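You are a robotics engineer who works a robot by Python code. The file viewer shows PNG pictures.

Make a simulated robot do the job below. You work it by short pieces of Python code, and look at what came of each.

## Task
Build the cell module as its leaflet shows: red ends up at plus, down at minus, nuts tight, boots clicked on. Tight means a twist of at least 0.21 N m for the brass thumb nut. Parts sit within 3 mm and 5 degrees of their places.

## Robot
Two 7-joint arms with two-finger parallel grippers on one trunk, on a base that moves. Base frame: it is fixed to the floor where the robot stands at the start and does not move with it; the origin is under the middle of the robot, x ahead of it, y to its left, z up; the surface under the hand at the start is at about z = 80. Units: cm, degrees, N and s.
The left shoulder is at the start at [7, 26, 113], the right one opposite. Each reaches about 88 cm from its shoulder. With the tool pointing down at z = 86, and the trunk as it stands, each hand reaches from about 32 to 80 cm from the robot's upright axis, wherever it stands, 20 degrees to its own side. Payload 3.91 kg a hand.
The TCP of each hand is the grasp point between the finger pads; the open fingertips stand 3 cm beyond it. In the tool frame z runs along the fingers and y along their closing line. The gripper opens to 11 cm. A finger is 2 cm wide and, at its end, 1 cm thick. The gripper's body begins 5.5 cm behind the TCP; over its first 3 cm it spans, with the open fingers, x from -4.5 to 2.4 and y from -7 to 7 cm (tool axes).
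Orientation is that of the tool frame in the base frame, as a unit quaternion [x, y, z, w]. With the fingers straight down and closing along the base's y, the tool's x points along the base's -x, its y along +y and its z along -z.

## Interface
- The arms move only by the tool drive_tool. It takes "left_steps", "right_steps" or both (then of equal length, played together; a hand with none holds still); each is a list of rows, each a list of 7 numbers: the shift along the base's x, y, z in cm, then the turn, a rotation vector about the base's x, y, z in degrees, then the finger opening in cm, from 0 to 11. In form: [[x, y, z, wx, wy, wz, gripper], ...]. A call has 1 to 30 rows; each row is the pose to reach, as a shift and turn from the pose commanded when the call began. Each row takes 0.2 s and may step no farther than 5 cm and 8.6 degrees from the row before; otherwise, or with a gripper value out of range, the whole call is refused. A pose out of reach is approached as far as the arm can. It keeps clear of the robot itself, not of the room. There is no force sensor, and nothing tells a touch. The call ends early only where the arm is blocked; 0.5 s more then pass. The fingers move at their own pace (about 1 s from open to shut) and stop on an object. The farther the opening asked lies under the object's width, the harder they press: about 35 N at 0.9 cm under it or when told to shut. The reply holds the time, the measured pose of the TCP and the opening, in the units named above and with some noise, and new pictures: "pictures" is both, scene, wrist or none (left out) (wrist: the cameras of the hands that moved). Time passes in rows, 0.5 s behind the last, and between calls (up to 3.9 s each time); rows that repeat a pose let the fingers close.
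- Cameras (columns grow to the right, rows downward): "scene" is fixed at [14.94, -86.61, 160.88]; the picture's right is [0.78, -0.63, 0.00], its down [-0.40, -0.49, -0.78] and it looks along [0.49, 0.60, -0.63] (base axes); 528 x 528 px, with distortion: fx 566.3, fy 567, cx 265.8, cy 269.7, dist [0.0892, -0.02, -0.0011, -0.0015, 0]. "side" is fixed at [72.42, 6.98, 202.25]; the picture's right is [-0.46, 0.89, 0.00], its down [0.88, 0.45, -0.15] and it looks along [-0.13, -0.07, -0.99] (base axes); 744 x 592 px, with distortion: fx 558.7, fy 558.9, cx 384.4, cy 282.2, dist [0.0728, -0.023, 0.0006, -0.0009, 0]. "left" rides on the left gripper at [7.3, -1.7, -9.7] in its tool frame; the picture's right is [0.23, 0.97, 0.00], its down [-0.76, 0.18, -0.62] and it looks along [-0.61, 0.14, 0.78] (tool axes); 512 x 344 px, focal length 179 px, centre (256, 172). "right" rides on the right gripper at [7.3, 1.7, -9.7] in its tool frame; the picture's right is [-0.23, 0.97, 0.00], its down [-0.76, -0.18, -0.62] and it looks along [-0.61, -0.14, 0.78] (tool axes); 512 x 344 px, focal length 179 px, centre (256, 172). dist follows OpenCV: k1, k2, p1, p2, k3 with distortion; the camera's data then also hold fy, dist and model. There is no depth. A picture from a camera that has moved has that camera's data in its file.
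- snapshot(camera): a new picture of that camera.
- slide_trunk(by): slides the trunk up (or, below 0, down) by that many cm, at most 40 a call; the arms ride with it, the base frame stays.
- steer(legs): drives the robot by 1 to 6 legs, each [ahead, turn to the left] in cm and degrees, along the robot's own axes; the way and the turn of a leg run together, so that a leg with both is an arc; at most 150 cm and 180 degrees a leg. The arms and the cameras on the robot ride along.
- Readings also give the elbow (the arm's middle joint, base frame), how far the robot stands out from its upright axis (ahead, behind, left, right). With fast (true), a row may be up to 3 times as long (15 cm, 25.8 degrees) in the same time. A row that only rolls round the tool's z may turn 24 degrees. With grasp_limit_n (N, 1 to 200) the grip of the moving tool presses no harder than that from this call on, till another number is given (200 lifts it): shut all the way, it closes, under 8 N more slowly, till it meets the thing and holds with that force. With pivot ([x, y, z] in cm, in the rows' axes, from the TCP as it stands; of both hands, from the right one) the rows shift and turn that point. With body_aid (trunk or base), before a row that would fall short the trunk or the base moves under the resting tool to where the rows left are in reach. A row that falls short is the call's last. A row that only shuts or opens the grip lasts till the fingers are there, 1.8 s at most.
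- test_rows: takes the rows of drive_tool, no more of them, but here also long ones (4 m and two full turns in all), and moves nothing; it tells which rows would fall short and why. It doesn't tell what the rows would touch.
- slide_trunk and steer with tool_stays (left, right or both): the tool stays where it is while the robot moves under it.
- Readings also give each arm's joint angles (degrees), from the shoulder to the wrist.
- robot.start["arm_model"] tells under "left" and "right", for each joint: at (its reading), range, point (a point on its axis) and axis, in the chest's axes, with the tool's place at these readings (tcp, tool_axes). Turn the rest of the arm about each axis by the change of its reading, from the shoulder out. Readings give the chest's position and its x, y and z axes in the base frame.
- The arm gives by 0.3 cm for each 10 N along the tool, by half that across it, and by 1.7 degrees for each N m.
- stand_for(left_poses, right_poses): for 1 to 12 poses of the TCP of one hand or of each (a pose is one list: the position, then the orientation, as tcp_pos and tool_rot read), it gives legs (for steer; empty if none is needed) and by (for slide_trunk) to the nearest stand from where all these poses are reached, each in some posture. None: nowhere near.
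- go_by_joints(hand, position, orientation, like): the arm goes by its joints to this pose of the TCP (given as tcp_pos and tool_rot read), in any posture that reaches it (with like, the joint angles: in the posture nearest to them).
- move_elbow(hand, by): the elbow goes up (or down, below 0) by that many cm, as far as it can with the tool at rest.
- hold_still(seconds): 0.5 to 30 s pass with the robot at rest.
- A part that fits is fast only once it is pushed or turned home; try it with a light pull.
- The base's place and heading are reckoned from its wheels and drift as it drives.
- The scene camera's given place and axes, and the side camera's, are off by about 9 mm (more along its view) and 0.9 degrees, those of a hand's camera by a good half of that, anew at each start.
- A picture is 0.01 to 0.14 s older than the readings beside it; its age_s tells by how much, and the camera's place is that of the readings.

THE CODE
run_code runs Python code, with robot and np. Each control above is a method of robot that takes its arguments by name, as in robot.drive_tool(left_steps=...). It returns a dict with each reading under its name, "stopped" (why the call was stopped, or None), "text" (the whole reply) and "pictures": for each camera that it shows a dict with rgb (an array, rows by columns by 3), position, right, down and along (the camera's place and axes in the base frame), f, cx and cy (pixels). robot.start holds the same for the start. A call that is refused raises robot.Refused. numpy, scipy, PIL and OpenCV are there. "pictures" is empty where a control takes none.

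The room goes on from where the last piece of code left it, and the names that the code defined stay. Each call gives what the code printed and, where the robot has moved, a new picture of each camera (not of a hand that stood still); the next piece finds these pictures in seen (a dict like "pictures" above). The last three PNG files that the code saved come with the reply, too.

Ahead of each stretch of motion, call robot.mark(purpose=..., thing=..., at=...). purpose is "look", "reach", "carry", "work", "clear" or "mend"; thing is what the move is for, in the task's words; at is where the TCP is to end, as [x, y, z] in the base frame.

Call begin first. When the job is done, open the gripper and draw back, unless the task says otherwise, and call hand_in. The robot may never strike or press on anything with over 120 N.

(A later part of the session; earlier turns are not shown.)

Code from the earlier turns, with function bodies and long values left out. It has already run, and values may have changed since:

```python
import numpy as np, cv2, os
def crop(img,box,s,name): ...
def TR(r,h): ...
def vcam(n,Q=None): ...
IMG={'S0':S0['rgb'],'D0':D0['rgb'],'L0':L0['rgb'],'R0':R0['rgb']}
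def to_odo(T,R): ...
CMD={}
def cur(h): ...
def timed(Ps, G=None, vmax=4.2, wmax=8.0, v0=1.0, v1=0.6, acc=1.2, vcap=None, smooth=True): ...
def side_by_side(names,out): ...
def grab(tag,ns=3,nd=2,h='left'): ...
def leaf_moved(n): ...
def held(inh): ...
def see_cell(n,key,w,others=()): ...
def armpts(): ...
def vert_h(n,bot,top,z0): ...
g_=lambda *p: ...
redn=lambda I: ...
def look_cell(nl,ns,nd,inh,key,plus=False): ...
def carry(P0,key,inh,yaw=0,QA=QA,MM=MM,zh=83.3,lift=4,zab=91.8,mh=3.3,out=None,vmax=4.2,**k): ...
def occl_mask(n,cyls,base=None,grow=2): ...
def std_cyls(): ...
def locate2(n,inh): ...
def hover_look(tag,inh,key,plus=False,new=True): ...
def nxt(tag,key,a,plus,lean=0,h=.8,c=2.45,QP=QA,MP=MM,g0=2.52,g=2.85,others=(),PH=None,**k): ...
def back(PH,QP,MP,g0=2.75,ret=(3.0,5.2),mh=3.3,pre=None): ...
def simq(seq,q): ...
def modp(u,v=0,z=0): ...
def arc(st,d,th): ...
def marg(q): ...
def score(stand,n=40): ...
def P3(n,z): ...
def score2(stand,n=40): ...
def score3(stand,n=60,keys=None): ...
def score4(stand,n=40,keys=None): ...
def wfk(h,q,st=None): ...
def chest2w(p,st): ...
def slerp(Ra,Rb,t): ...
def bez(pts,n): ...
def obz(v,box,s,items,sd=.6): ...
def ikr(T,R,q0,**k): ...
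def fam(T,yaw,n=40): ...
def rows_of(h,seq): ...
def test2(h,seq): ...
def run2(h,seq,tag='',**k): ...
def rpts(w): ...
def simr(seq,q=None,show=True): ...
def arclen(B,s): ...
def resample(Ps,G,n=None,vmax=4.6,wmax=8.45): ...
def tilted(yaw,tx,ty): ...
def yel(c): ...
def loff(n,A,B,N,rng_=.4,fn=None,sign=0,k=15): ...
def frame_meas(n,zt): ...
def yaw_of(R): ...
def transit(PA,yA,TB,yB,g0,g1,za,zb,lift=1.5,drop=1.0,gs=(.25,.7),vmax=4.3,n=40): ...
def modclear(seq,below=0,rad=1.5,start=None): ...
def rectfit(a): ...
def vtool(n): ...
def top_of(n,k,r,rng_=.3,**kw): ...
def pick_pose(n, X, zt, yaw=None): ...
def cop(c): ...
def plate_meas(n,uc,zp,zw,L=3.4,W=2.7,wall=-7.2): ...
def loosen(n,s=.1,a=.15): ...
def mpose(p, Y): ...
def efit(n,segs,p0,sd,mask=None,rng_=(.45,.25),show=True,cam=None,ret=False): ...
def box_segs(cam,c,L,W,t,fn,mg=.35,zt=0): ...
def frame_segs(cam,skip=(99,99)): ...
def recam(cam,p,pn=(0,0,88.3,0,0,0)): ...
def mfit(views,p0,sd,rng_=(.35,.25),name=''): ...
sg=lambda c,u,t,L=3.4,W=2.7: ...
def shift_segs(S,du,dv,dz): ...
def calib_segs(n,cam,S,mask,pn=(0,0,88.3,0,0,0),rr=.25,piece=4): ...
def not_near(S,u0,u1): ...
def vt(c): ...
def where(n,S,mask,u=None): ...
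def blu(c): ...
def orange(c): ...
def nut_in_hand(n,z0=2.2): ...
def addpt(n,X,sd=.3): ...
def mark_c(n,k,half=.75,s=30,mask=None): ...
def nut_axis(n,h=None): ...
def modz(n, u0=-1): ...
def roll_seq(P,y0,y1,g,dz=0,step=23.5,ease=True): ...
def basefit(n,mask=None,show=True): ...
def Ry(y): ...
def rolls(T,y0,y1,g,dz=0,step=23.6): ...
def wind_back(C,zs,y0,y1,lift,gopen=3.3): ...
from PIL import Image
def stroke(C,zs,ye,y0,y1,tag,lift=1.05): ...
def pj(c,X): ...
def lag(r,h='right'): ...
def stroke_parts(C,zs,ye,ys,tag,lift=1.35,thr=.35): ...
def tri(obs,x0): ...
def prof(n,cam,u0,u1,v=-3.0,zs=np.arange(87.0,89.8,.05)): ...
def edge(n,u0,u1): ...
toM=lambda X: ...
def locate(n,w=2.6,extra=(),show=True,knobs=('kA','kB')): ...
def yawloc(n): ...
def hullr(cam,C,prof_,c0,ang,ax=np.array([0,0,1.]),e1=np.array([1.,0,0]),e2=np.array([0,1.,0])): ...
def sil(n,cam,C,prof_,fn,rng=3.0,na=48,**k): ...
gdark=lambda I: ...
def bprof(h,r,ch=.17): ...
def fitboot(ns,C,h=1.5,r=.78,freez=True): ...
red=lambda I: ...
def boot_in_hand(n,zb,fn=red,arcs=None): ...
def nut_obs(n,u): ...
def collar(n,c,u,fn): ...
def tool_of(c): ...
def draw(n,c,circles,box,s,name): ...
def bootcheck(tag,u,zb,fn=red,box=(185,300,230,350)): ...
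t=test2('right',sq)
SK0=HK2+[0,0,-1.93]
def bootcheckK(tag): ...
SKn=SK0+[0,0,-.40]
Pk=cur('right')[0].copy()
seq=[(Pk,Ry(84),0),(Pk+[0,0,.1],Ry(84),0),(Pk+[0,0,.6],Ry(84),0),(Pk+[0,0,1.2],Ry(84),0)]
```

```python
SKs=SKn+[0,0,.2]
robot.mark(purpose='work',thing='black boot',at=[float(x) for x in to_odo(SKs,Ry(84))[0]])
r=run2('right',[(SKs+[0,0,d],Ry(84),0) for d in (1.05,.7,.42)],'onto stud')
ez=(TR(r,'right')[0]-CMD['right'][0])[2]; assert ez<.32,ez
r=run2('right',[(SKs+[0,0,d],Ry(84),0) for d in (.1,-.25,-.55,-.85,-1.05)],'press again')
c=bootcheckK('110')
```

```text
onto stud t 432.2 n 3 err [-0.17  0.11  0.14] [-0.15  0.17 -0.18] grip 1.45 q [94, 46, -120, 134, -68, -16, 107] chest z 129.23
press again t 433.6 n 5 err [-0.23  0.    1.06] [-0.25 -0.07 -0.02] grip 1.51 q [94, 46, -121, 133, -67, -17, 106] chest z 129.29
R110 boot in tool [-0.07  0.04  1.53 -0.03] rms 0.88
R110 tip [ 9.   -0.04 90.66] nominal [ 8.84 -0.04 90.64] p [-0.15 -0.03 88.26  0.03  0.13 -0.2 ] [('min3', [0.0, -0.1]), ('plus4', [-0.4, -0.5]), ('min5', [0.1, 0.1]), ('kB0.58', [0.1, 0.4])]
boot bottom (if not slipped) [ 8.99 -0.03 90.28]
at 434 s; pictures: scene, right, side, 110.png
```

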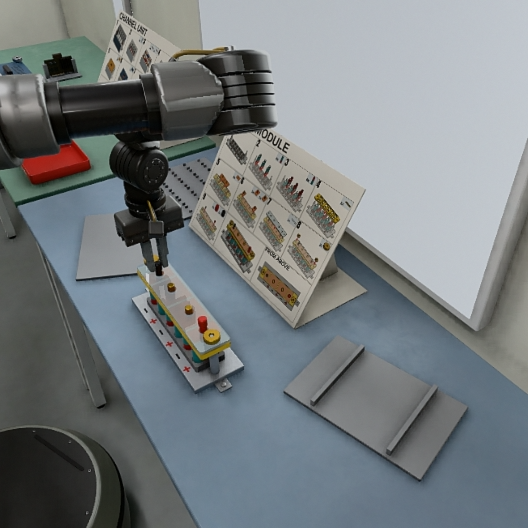

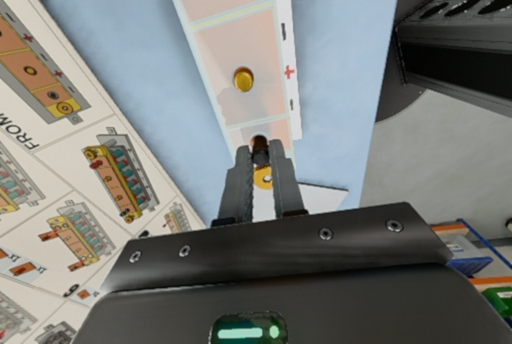

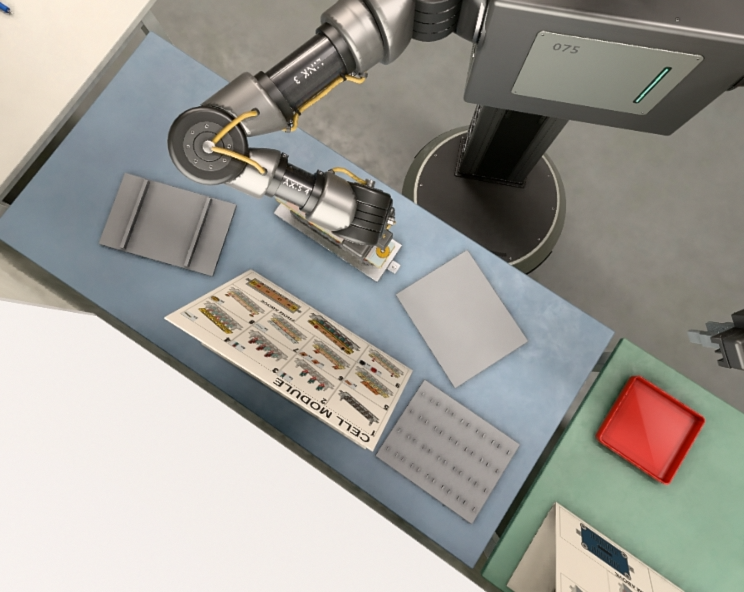

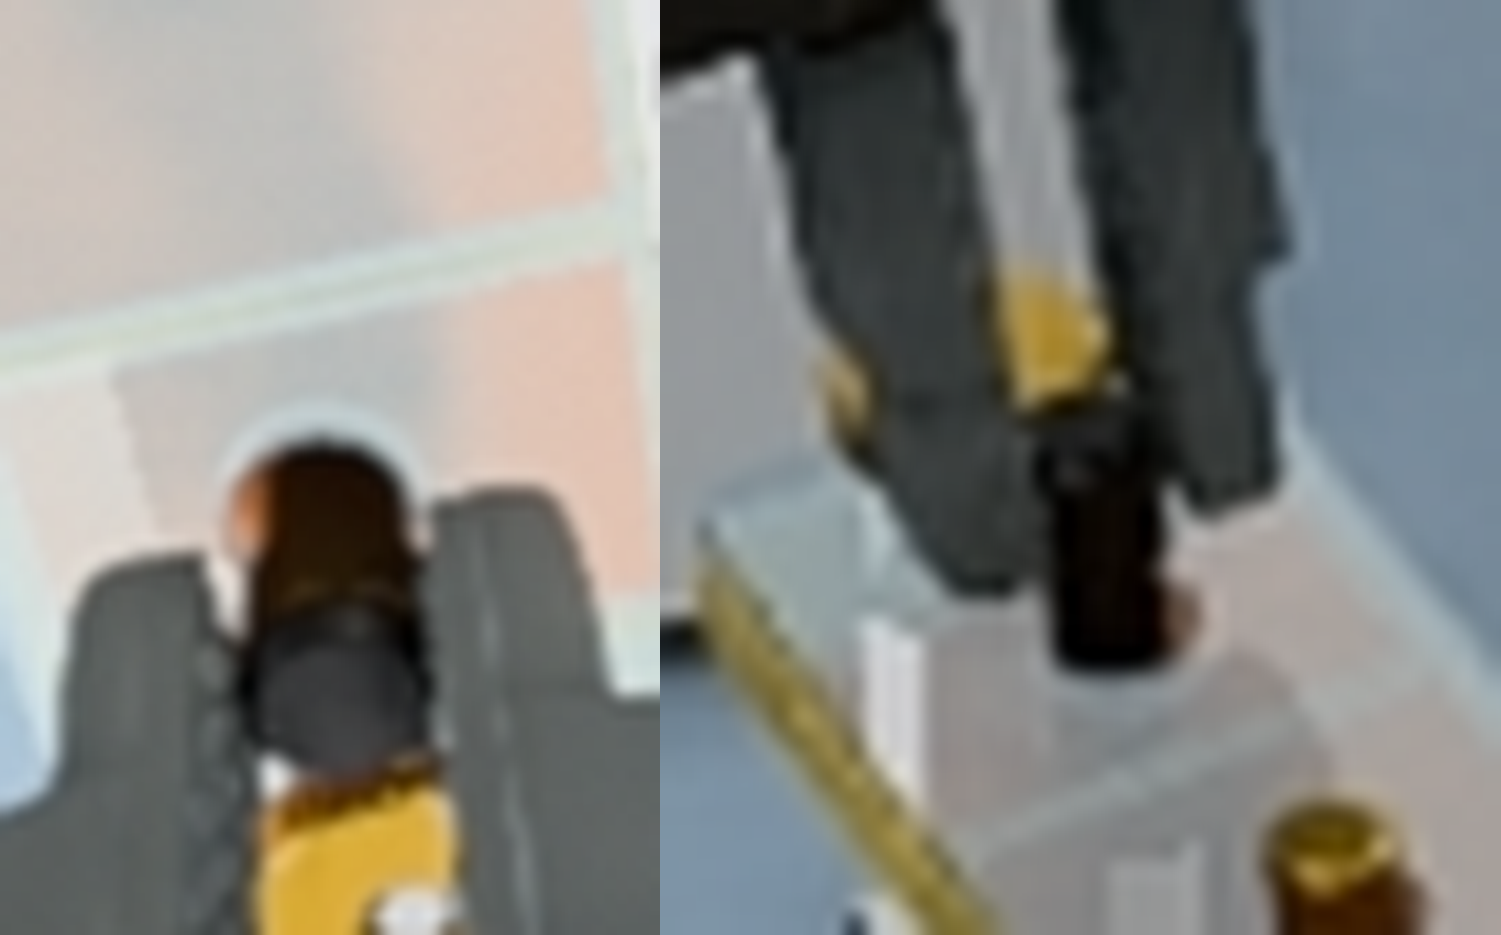

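```python
SKe=SKs+[0,0,-.08]
r=run2('right',[(SKs+[0,0,-.55],Ry(84),0),(SKe,Ry(84),0)],'ease')
c=bootcheckK('111')
r=run2('right',[(SKe+[0,0,d],Ry(84),0) for d in (.0,.08,.2,.32,.45)],'light pull',grasp_limit_n=1.2)
c=bootcheckK('112')
for n in ['S107','S108','S111','S112']: crop(IMG[n],(148,252,170,282),20,'/tmp/%s.png'%n)
side_by_side(['/tmp/%s.png'%n for n in ['S107','S108','S111','S112']],'/tmp/a.png')
```

```text
ease t 434.3 n 2 err [-0.21 -0.01  0.09] [-0.07  0.25 -0.18] grip 1.49 q [94, 46, -121, 134, -67, -17, 107] chest z 129.18
R111 boot in tool [-0.02  0.03  1.49  0.03] rms 0.84
R111 tip [ 9.02 -0.03 90.5 ] nominal [ 8.9   0.04 90.52] p [-0.1   0.04 88.28  0.01  0.31 -0.21] [('min3', [0.1, -0.3]), ('plus4', [-0.5, 0.1]), ('min5', [0.1, -0.2]), ('kB0.58', [0.1, 0.6])]
boot bottom (if not slipped) [ 9.01 -0.02 90.13]
light pull t 435.8 n 5 err [-0.26  0.08 -0.14] [ 0.09  0.24 -0.02] grip 1.61 q [94, 46, -121, 134, -67, -16, 107] chest z 129.23
R112 boot in tool [ 0.02  0.08  1.55 -0.04] rms 0.8
R112 tip [ 8.99 -0.03 90.86] nominal [ 9.03 -0.01 90.83] p [ 0.05 -0.01 88.24 -0.    0.22 -0.19] [('min3', [0.1, -0.2]), ('plus4', [-0.4, -0.2]), ('min5', [0.0, 0.0]), ('kB0.58', [0.1, 0.6])]
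boot bottom (if not slipped) [ 8.99 -0.02 90.48]
at 436 s; pictures: scene, side, 111.png, 112.png, a.png
```

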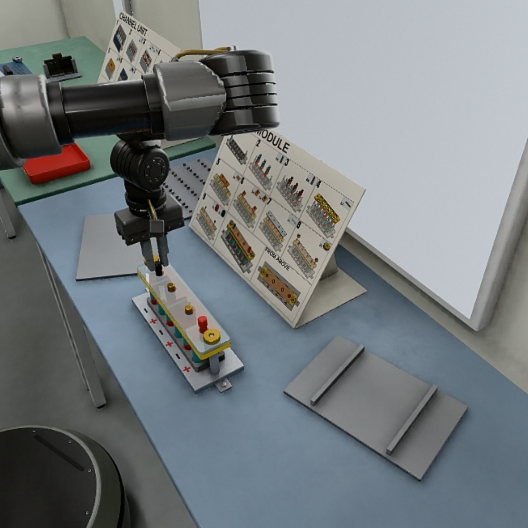

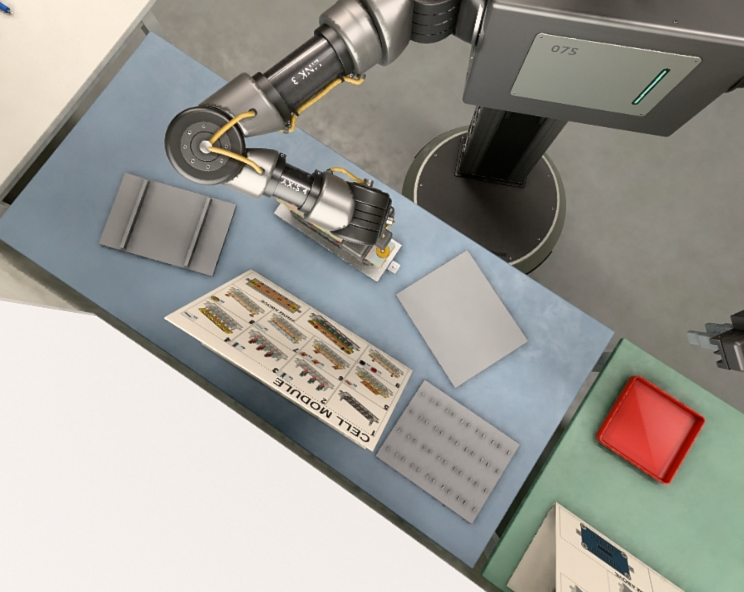

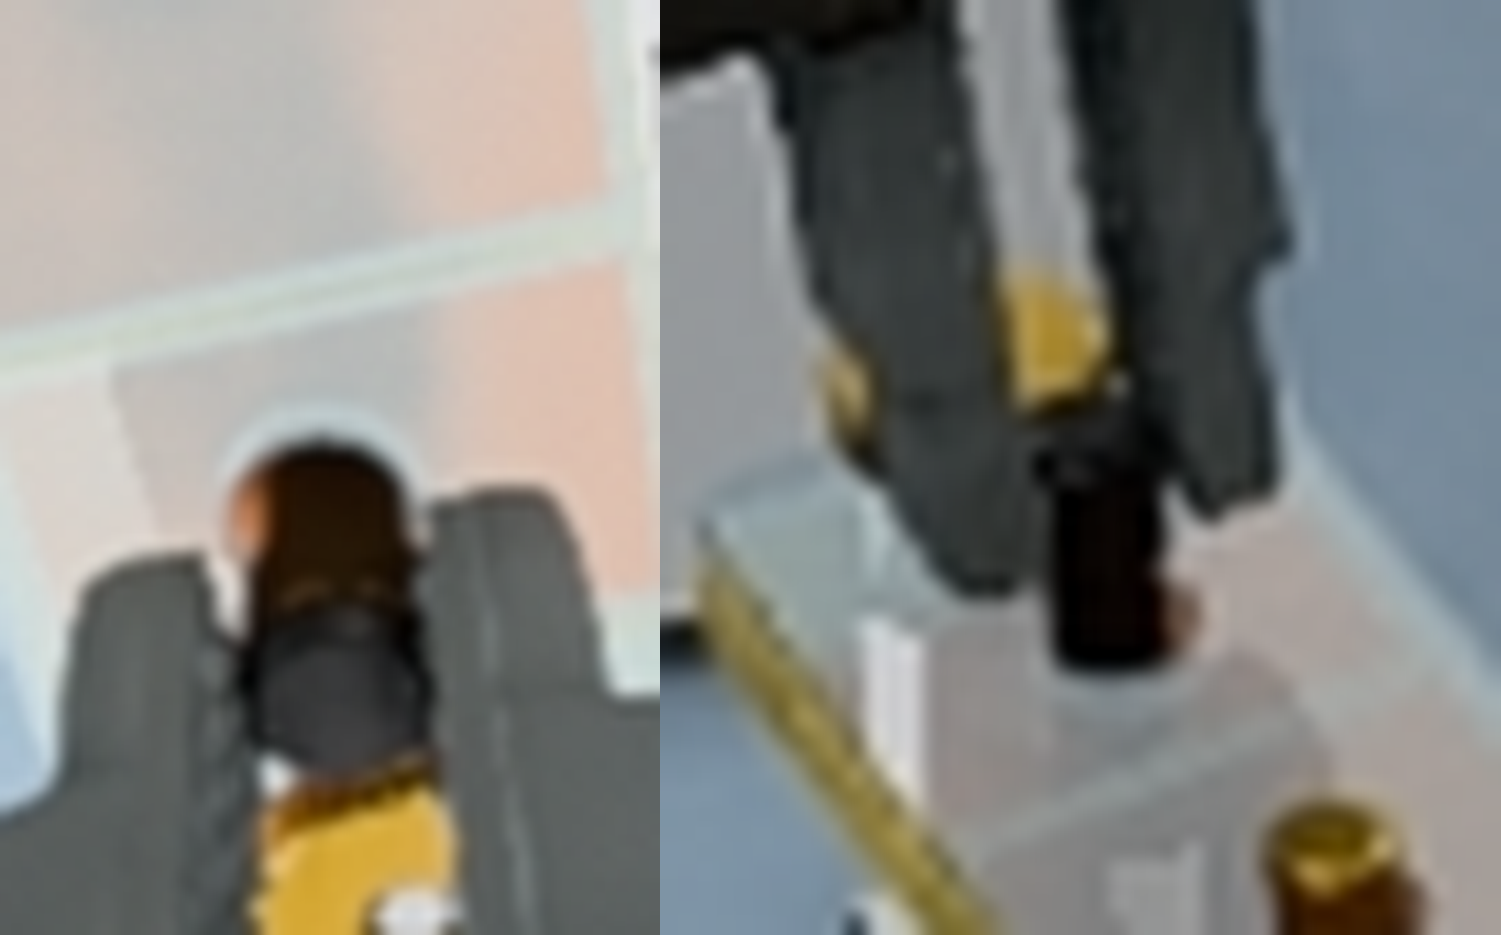

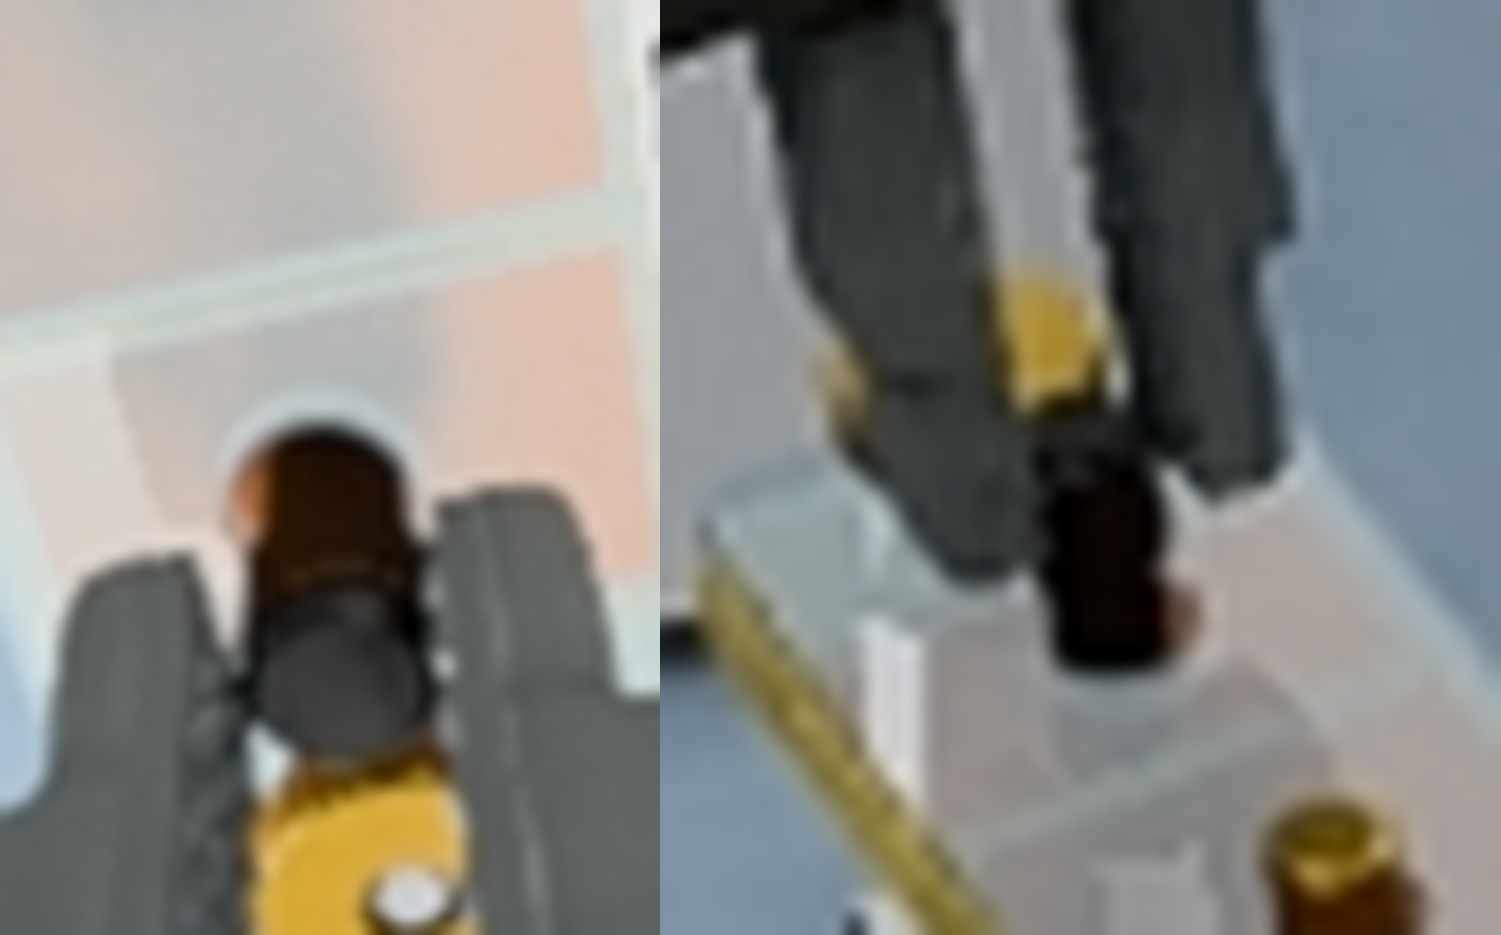

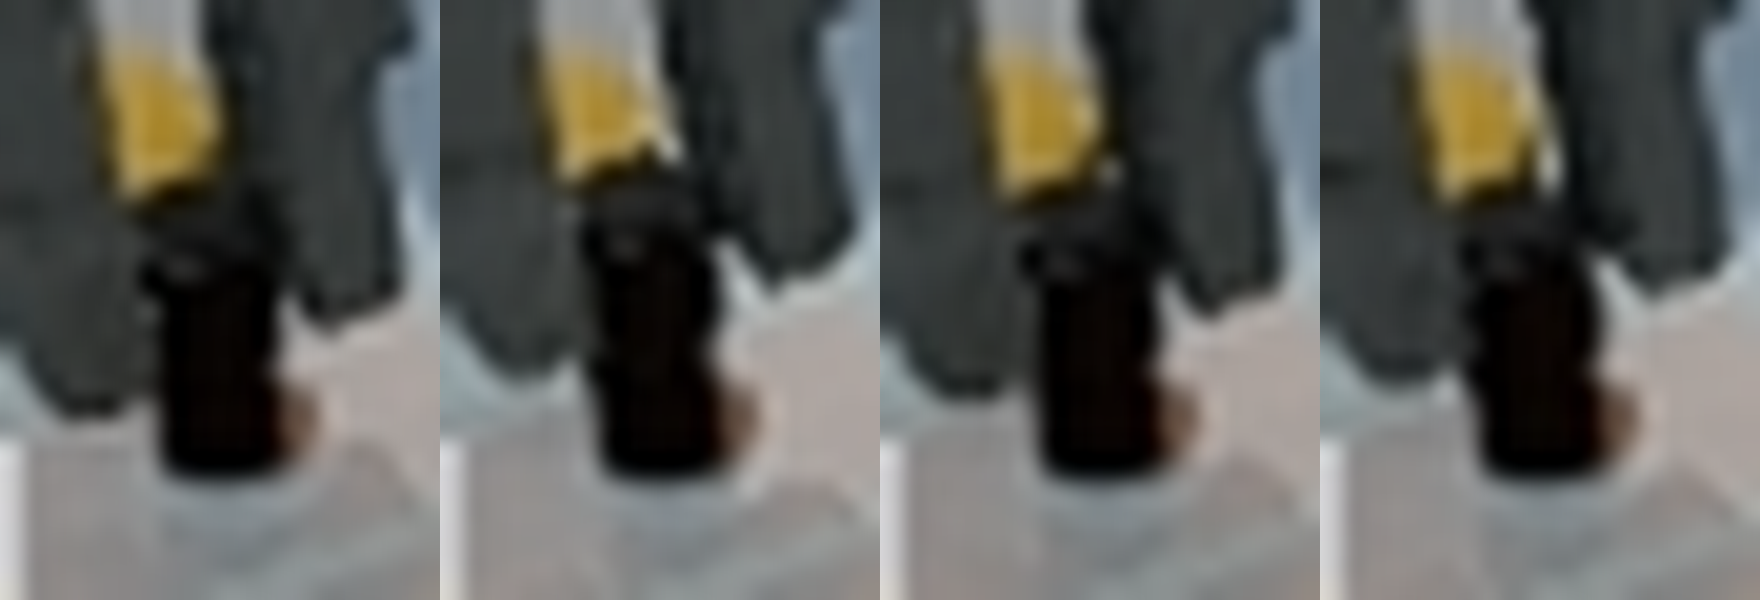

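```python
P0_=cur('right'); Tend=np.array([43.5,-9.0,105.0])
Bz=bez([P0_[0]+[0,0,1.0],P0_[0]+[0,0,7],np.r_[(P0_[0][:2]+Tend[:2])/2,103.5],Tend],100)
X_,L_=arclen(Bz,np.linspace(0,1,20))
sq=timed([P0_]+[(x,Ry(84)) for x in X_],[3.0]+list(np.linspace(3,5,20)),v0=1.0,v1=1.0)
seq=[(P0_[0],P0_[1],3.0)]+sq
print([np.round(toM(T),1).tolist() for T,R,g in seq]); t=test2('right',seq); print(t); assert t.startswith('every')
robot.mark(purpose='clear',thing='cell module',at=[float(x) for x in to_odo(Tend,Ry(84))[0]])
r=run2('right',seq,'draw back',grasp_limit_n=200)
grab('113',4,4,'right')
Image.fromarray(IMG['R113']).resize((1536,1032),Image.LANCZOS).save('/tmp/a.png')
crop(IMG['S113'],(120,240,255,400),8,'/tmp/b.png')
crop(IMG['D113'],(265,165,410,290),9,'/tmp/c.png')
```

```text
[[8.9, 0.2, 93.9], [8.9, 0.2, 95.4], [8.8, -0.2, 98.0], [8.3, -1.9, 101.1], [7.6, -4.6, 103.4], [6.9, -6.9, 104.5], [6.5, -8.2, 105.0]]
right hand would fall short: row 5, 6, 7 (row 5: joint 3, 4 at its end (1 is at the shoulder); short by 3.9 cm and 0.0 degrees; the last pose is in reach with the trunk moved by -25.0 cm; with body_aid the robot looks for a place from which the rows are in reach)
Traceback (most recent call last):
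  File "code221", line 6, in <module>
    print([np.round(toM(T),1).tolist() for T,R,g in seq]); t=test2('right',seq); print(t); assert t.startswith('every')
                                                                                                  ~~~~~~~~~~~~^^^^^^^^^
AssertionError
at 436 s; pictures: scene, side
```

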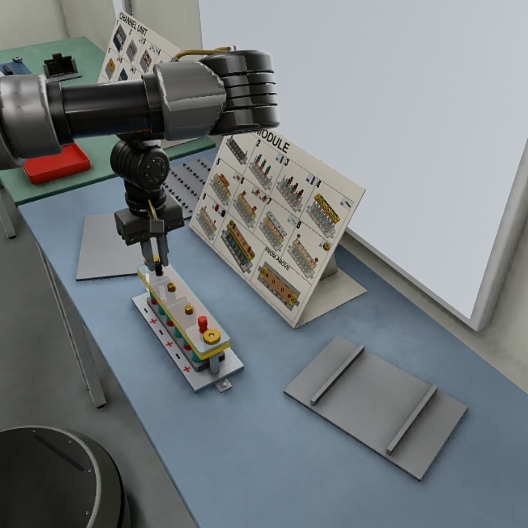

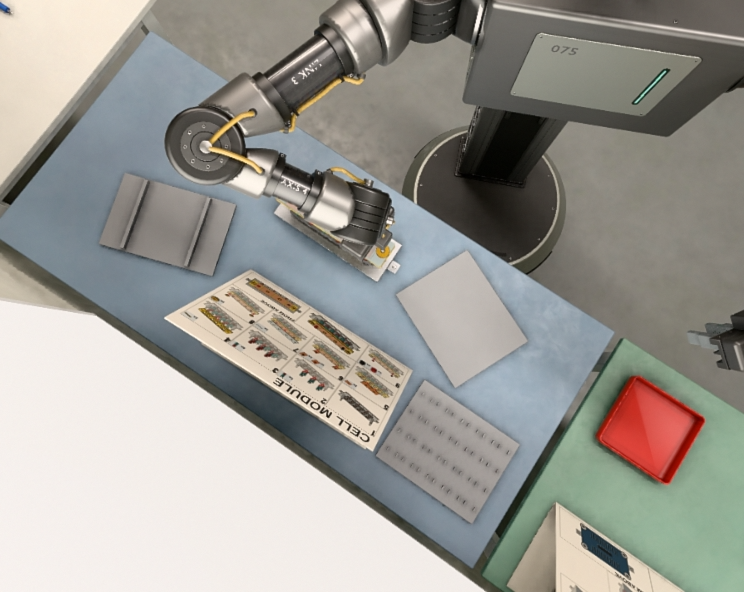

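```python
def retreat(Tend):
    Bz=bez([P0_[0]+[0,0,1.0],P0_[0]+[0,0,7],np.r_[(P0_[0][:2]+Tend[:2])/2,Tend[2]-1.5],Tend],100)
    X_,L_=arclen(Bz,np.linspace(0,1,20))
    return [(P0_[0],P0_[1],3.0)]+timed([P0_]+[(x,Ry(84)) for x in X_],[3.0]+list(np.linspace(3,6,20)),v0=1.0,v1=1.0)
for Tend in [np.array([52.5,4,106.]),np.array([53.5,6,104.]),np.array([54.,10,102.])]:
    seq=retreat(Tend); t=test2('right',seq); print(Tend,t)
    if t.startswith('every'): break
assert t.startswith('every')
print([np.round(toM(T),1).tolist() for T,R,g in seq])
robot.mark(purpose='clear',thing='cell module',at=[float(x) for x in to_odo(Tend,Ry(84))[0]])
r=run2('right',seq,'draw back',grasp_limit_n=200)
grab('113',4,4,'right')
Image.fromarray(IMG['R113']).resize((1536,1032),Image.LANCZOS).save('/tmp/a.png')
crop(IMG['S113'],(120,240,255,400),8,'/tmp/b.png')
crop(IMG['D113'],(265,165,410,290),9,'/tmp/c.png')
```

```text
[ 52.5   4.  106. ] every row is in reach
[[8.9, 0.2, 93.9], [8.9, 0.2, 95.3], [9.4, 0.2, 97.7], [11.0, 0.0, 100.6], [13.8, -0.2, 103.2], [16.8, -0.4, 104.8], [19.1, -0.5, 105.6], [20.4, -0.6, 106.0]]
draw back t 438.5 n 8 err [-0.07  0.   -0.03] [-0.08  0.09 -0.34] grip 6.01 q [110, 29, -110, 134, -71, 6, 126] chest z 129.13
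at 439 s; pictures: scene, right, side, a.png, b.png, c.png
```

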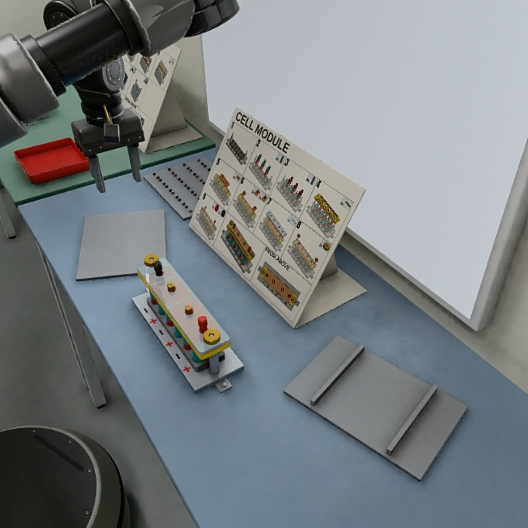

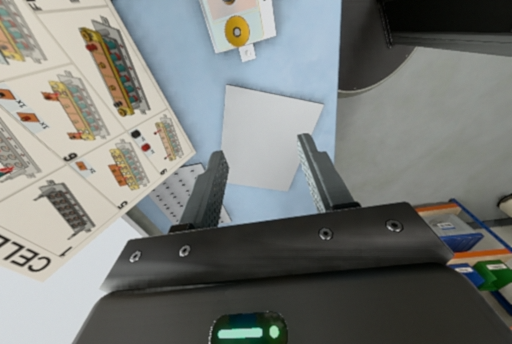

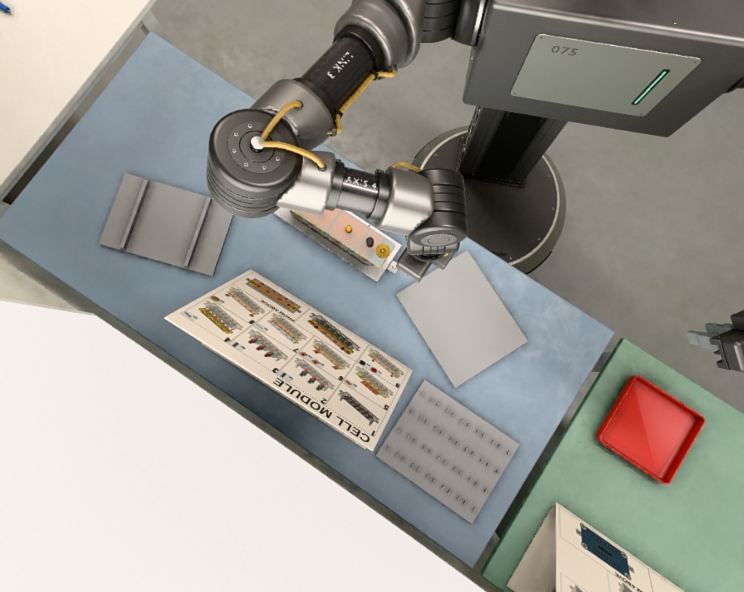

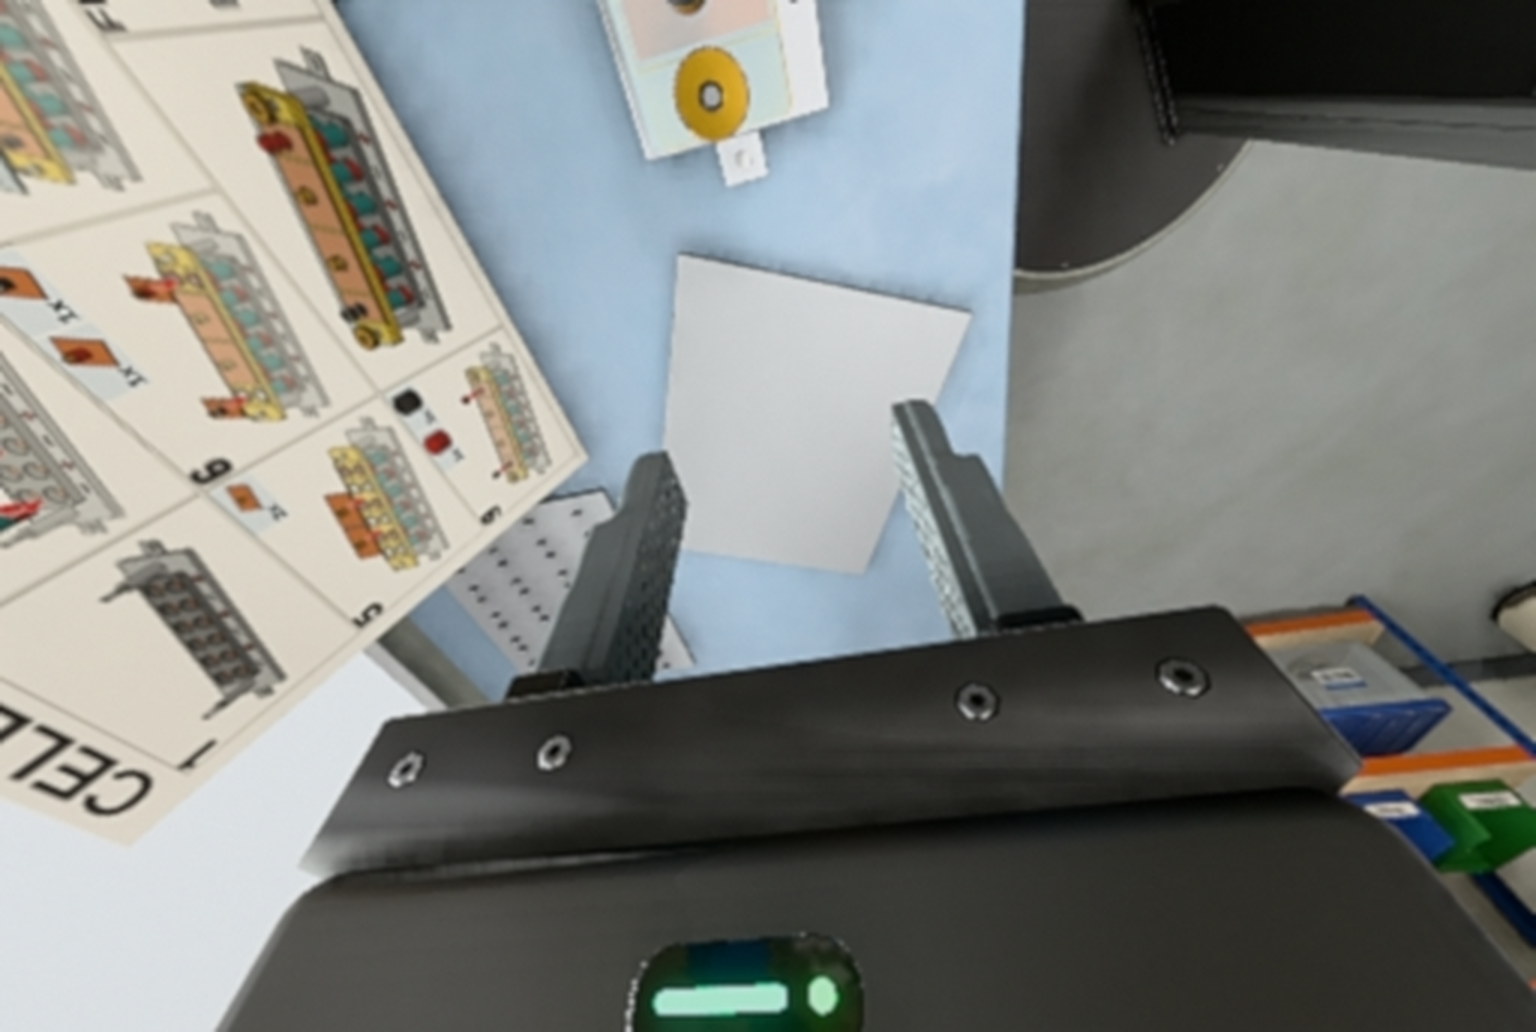

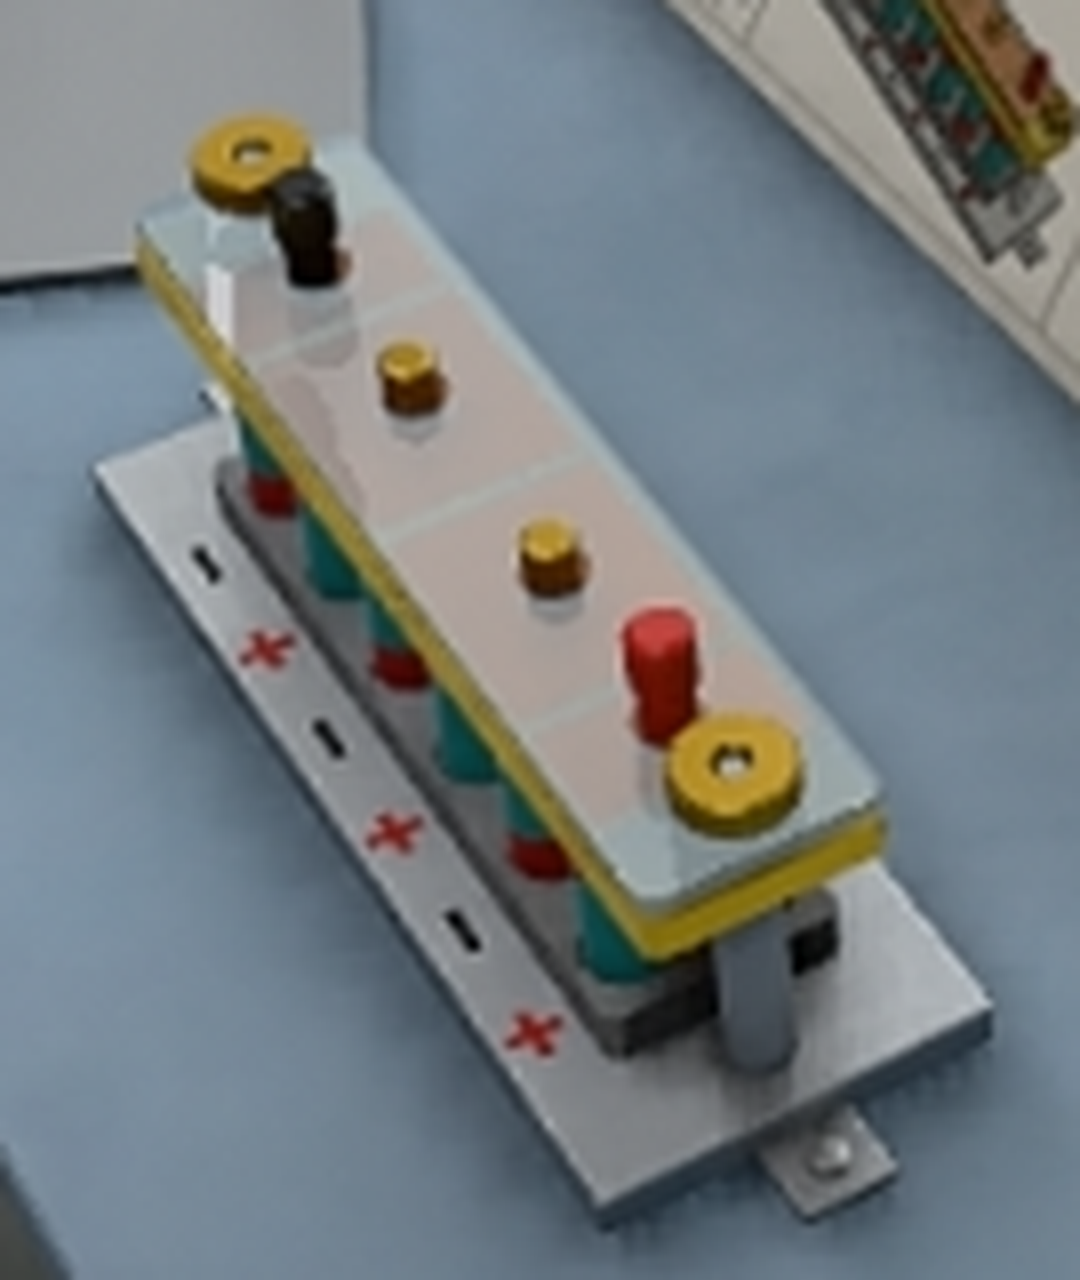

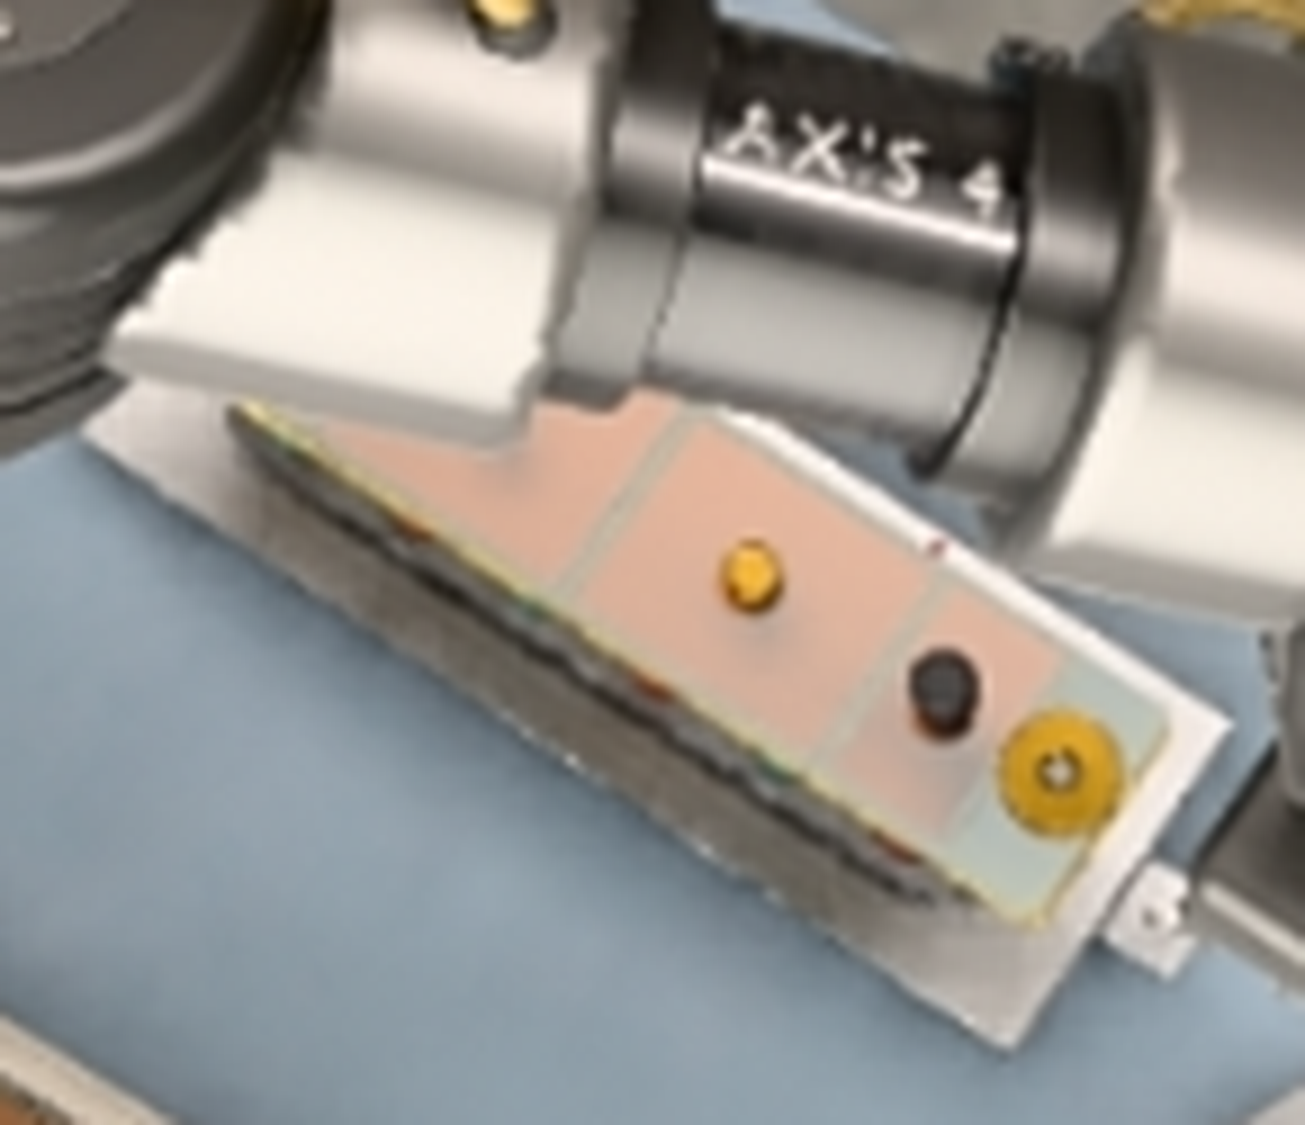

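```python
cS=vcam('S113')
cs=[]
for u,v in [(-9.02,.04),(9.0,-.02)]:
    cs+=[(modp(u,v,91.47),.62,(0,255,255)),(modp(u,v,88.75),.63,(0,255,0))]
for u in (-12.2,12.2): cs+=[(modp(u,0,90.35),1.4,(0,0,255))]
draw('S113',cS,cs,(135,248,175,288),20,'/tmp/1.png'); draw('S113',cS,cs,(188,310,228,350),20,'/tmp/2.png'); side_by_side(['/tmp/1.png','/tmp/2.png'],'/tmp/a.png')
for n in ['S99','S101','S113']: crop(IMG[n],(192,310,214,338),14,'/tmp/r%s.png'%n)
for n in ['S110','S112','S113']: crop(IMG[n],(148,254,170,282),14,'/tmp/k%s.png'%n)
side_by_side(['/tmp/r%s.png'%n for n in ['S99','S101','S113']]+['/tmp/k%s.png'%n for n in ['S110','S112','S113']],'/tmp/b.png')
Image.fromarray(np.hstack([IMG['S0'],IMG['S113']])).resize((1900,950),Image.LANCZOS).save('/tmp/c.png')
try: print(leaf_moved('D113'))
except Exception as e: print(e)
```

```text
leaflet moved [ 0. -0.  0.] 0.03 0.99
None
at 439 s; pictures: a.png, b.png, c.png
```

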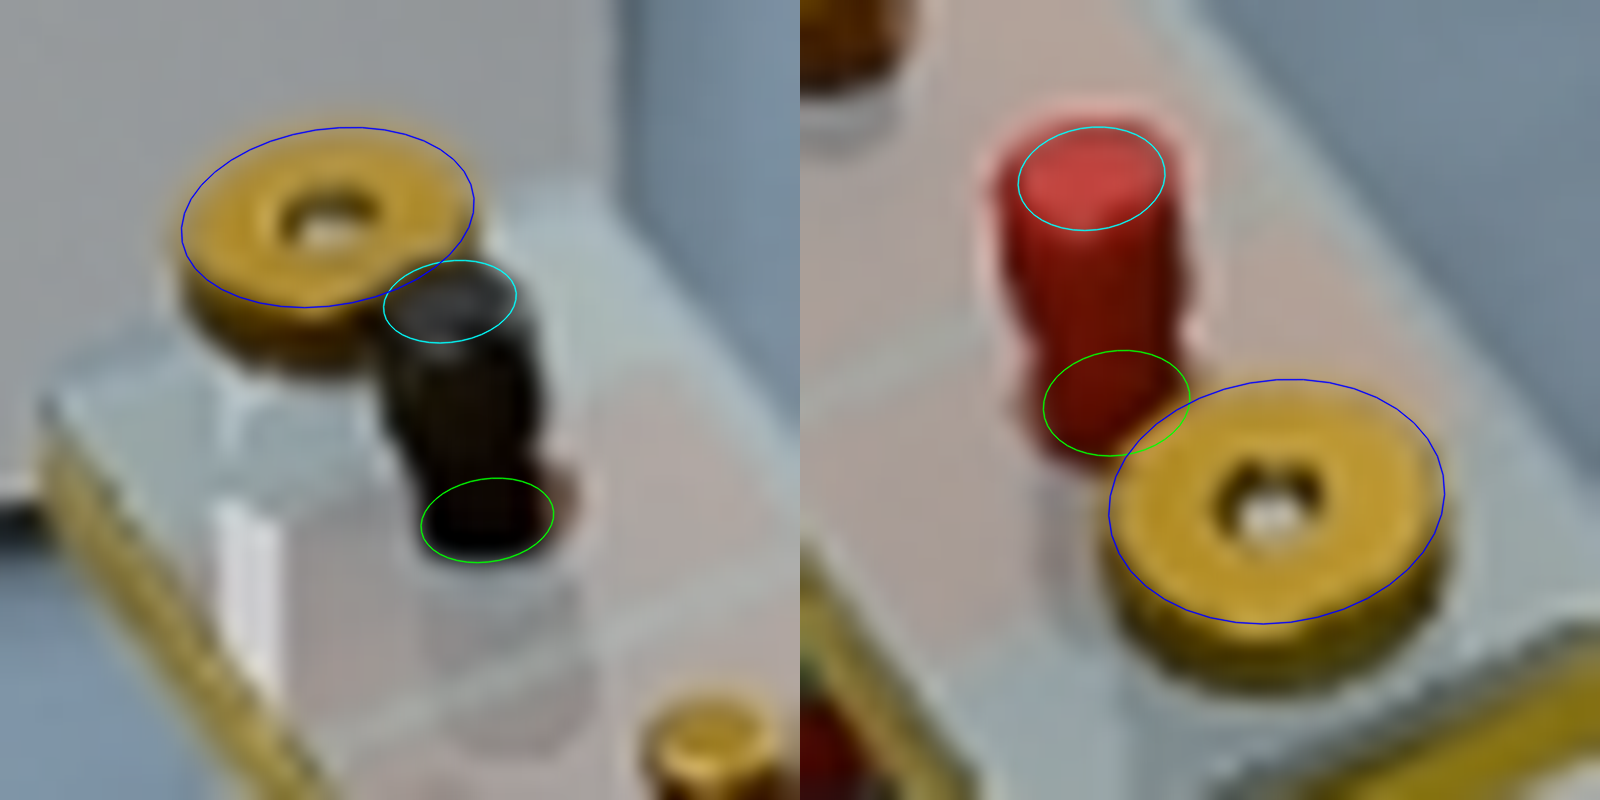

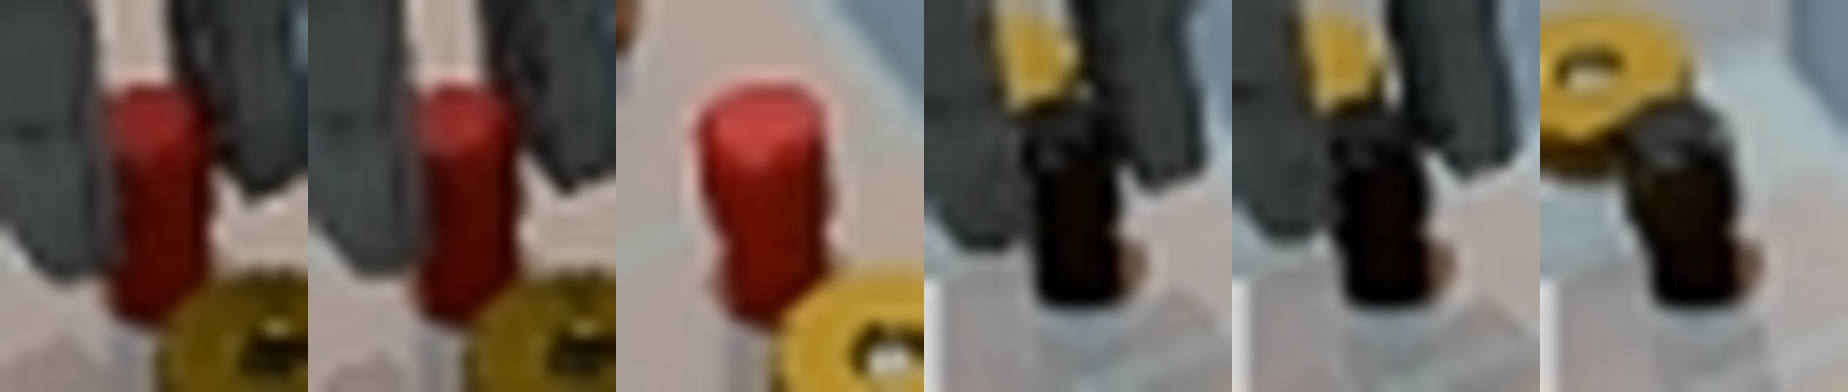

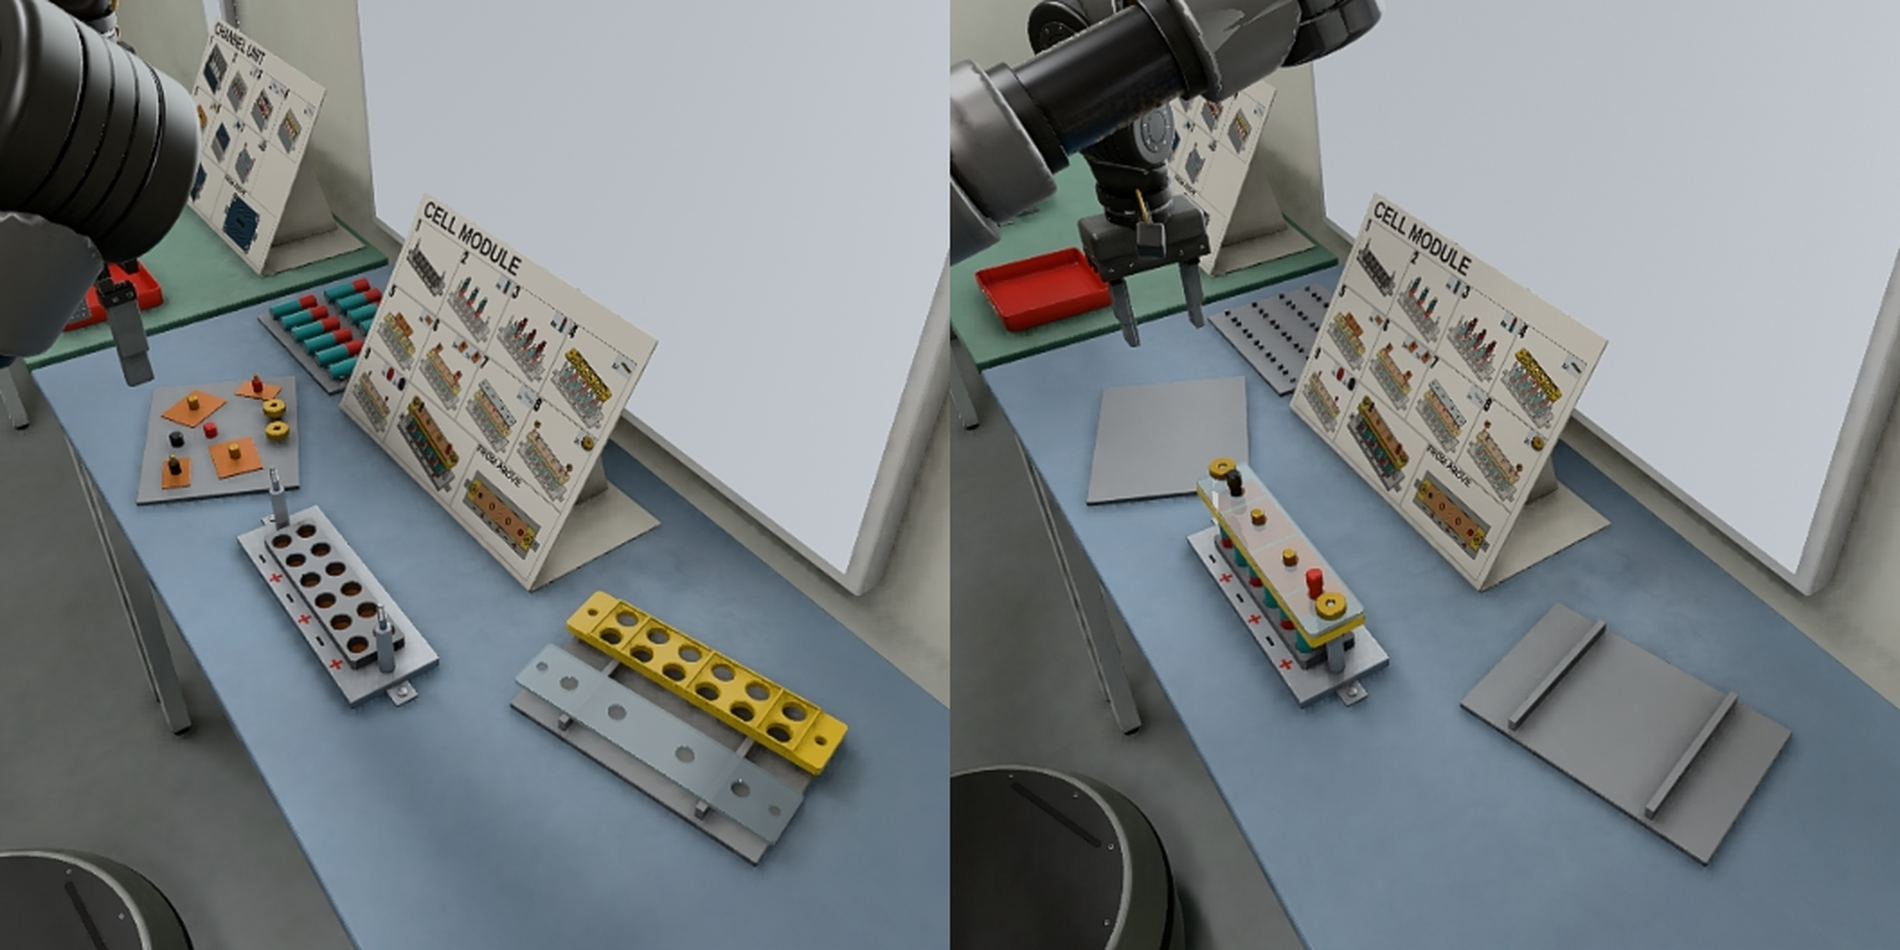

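Request:
hand_in()

```text
Handed in.
```

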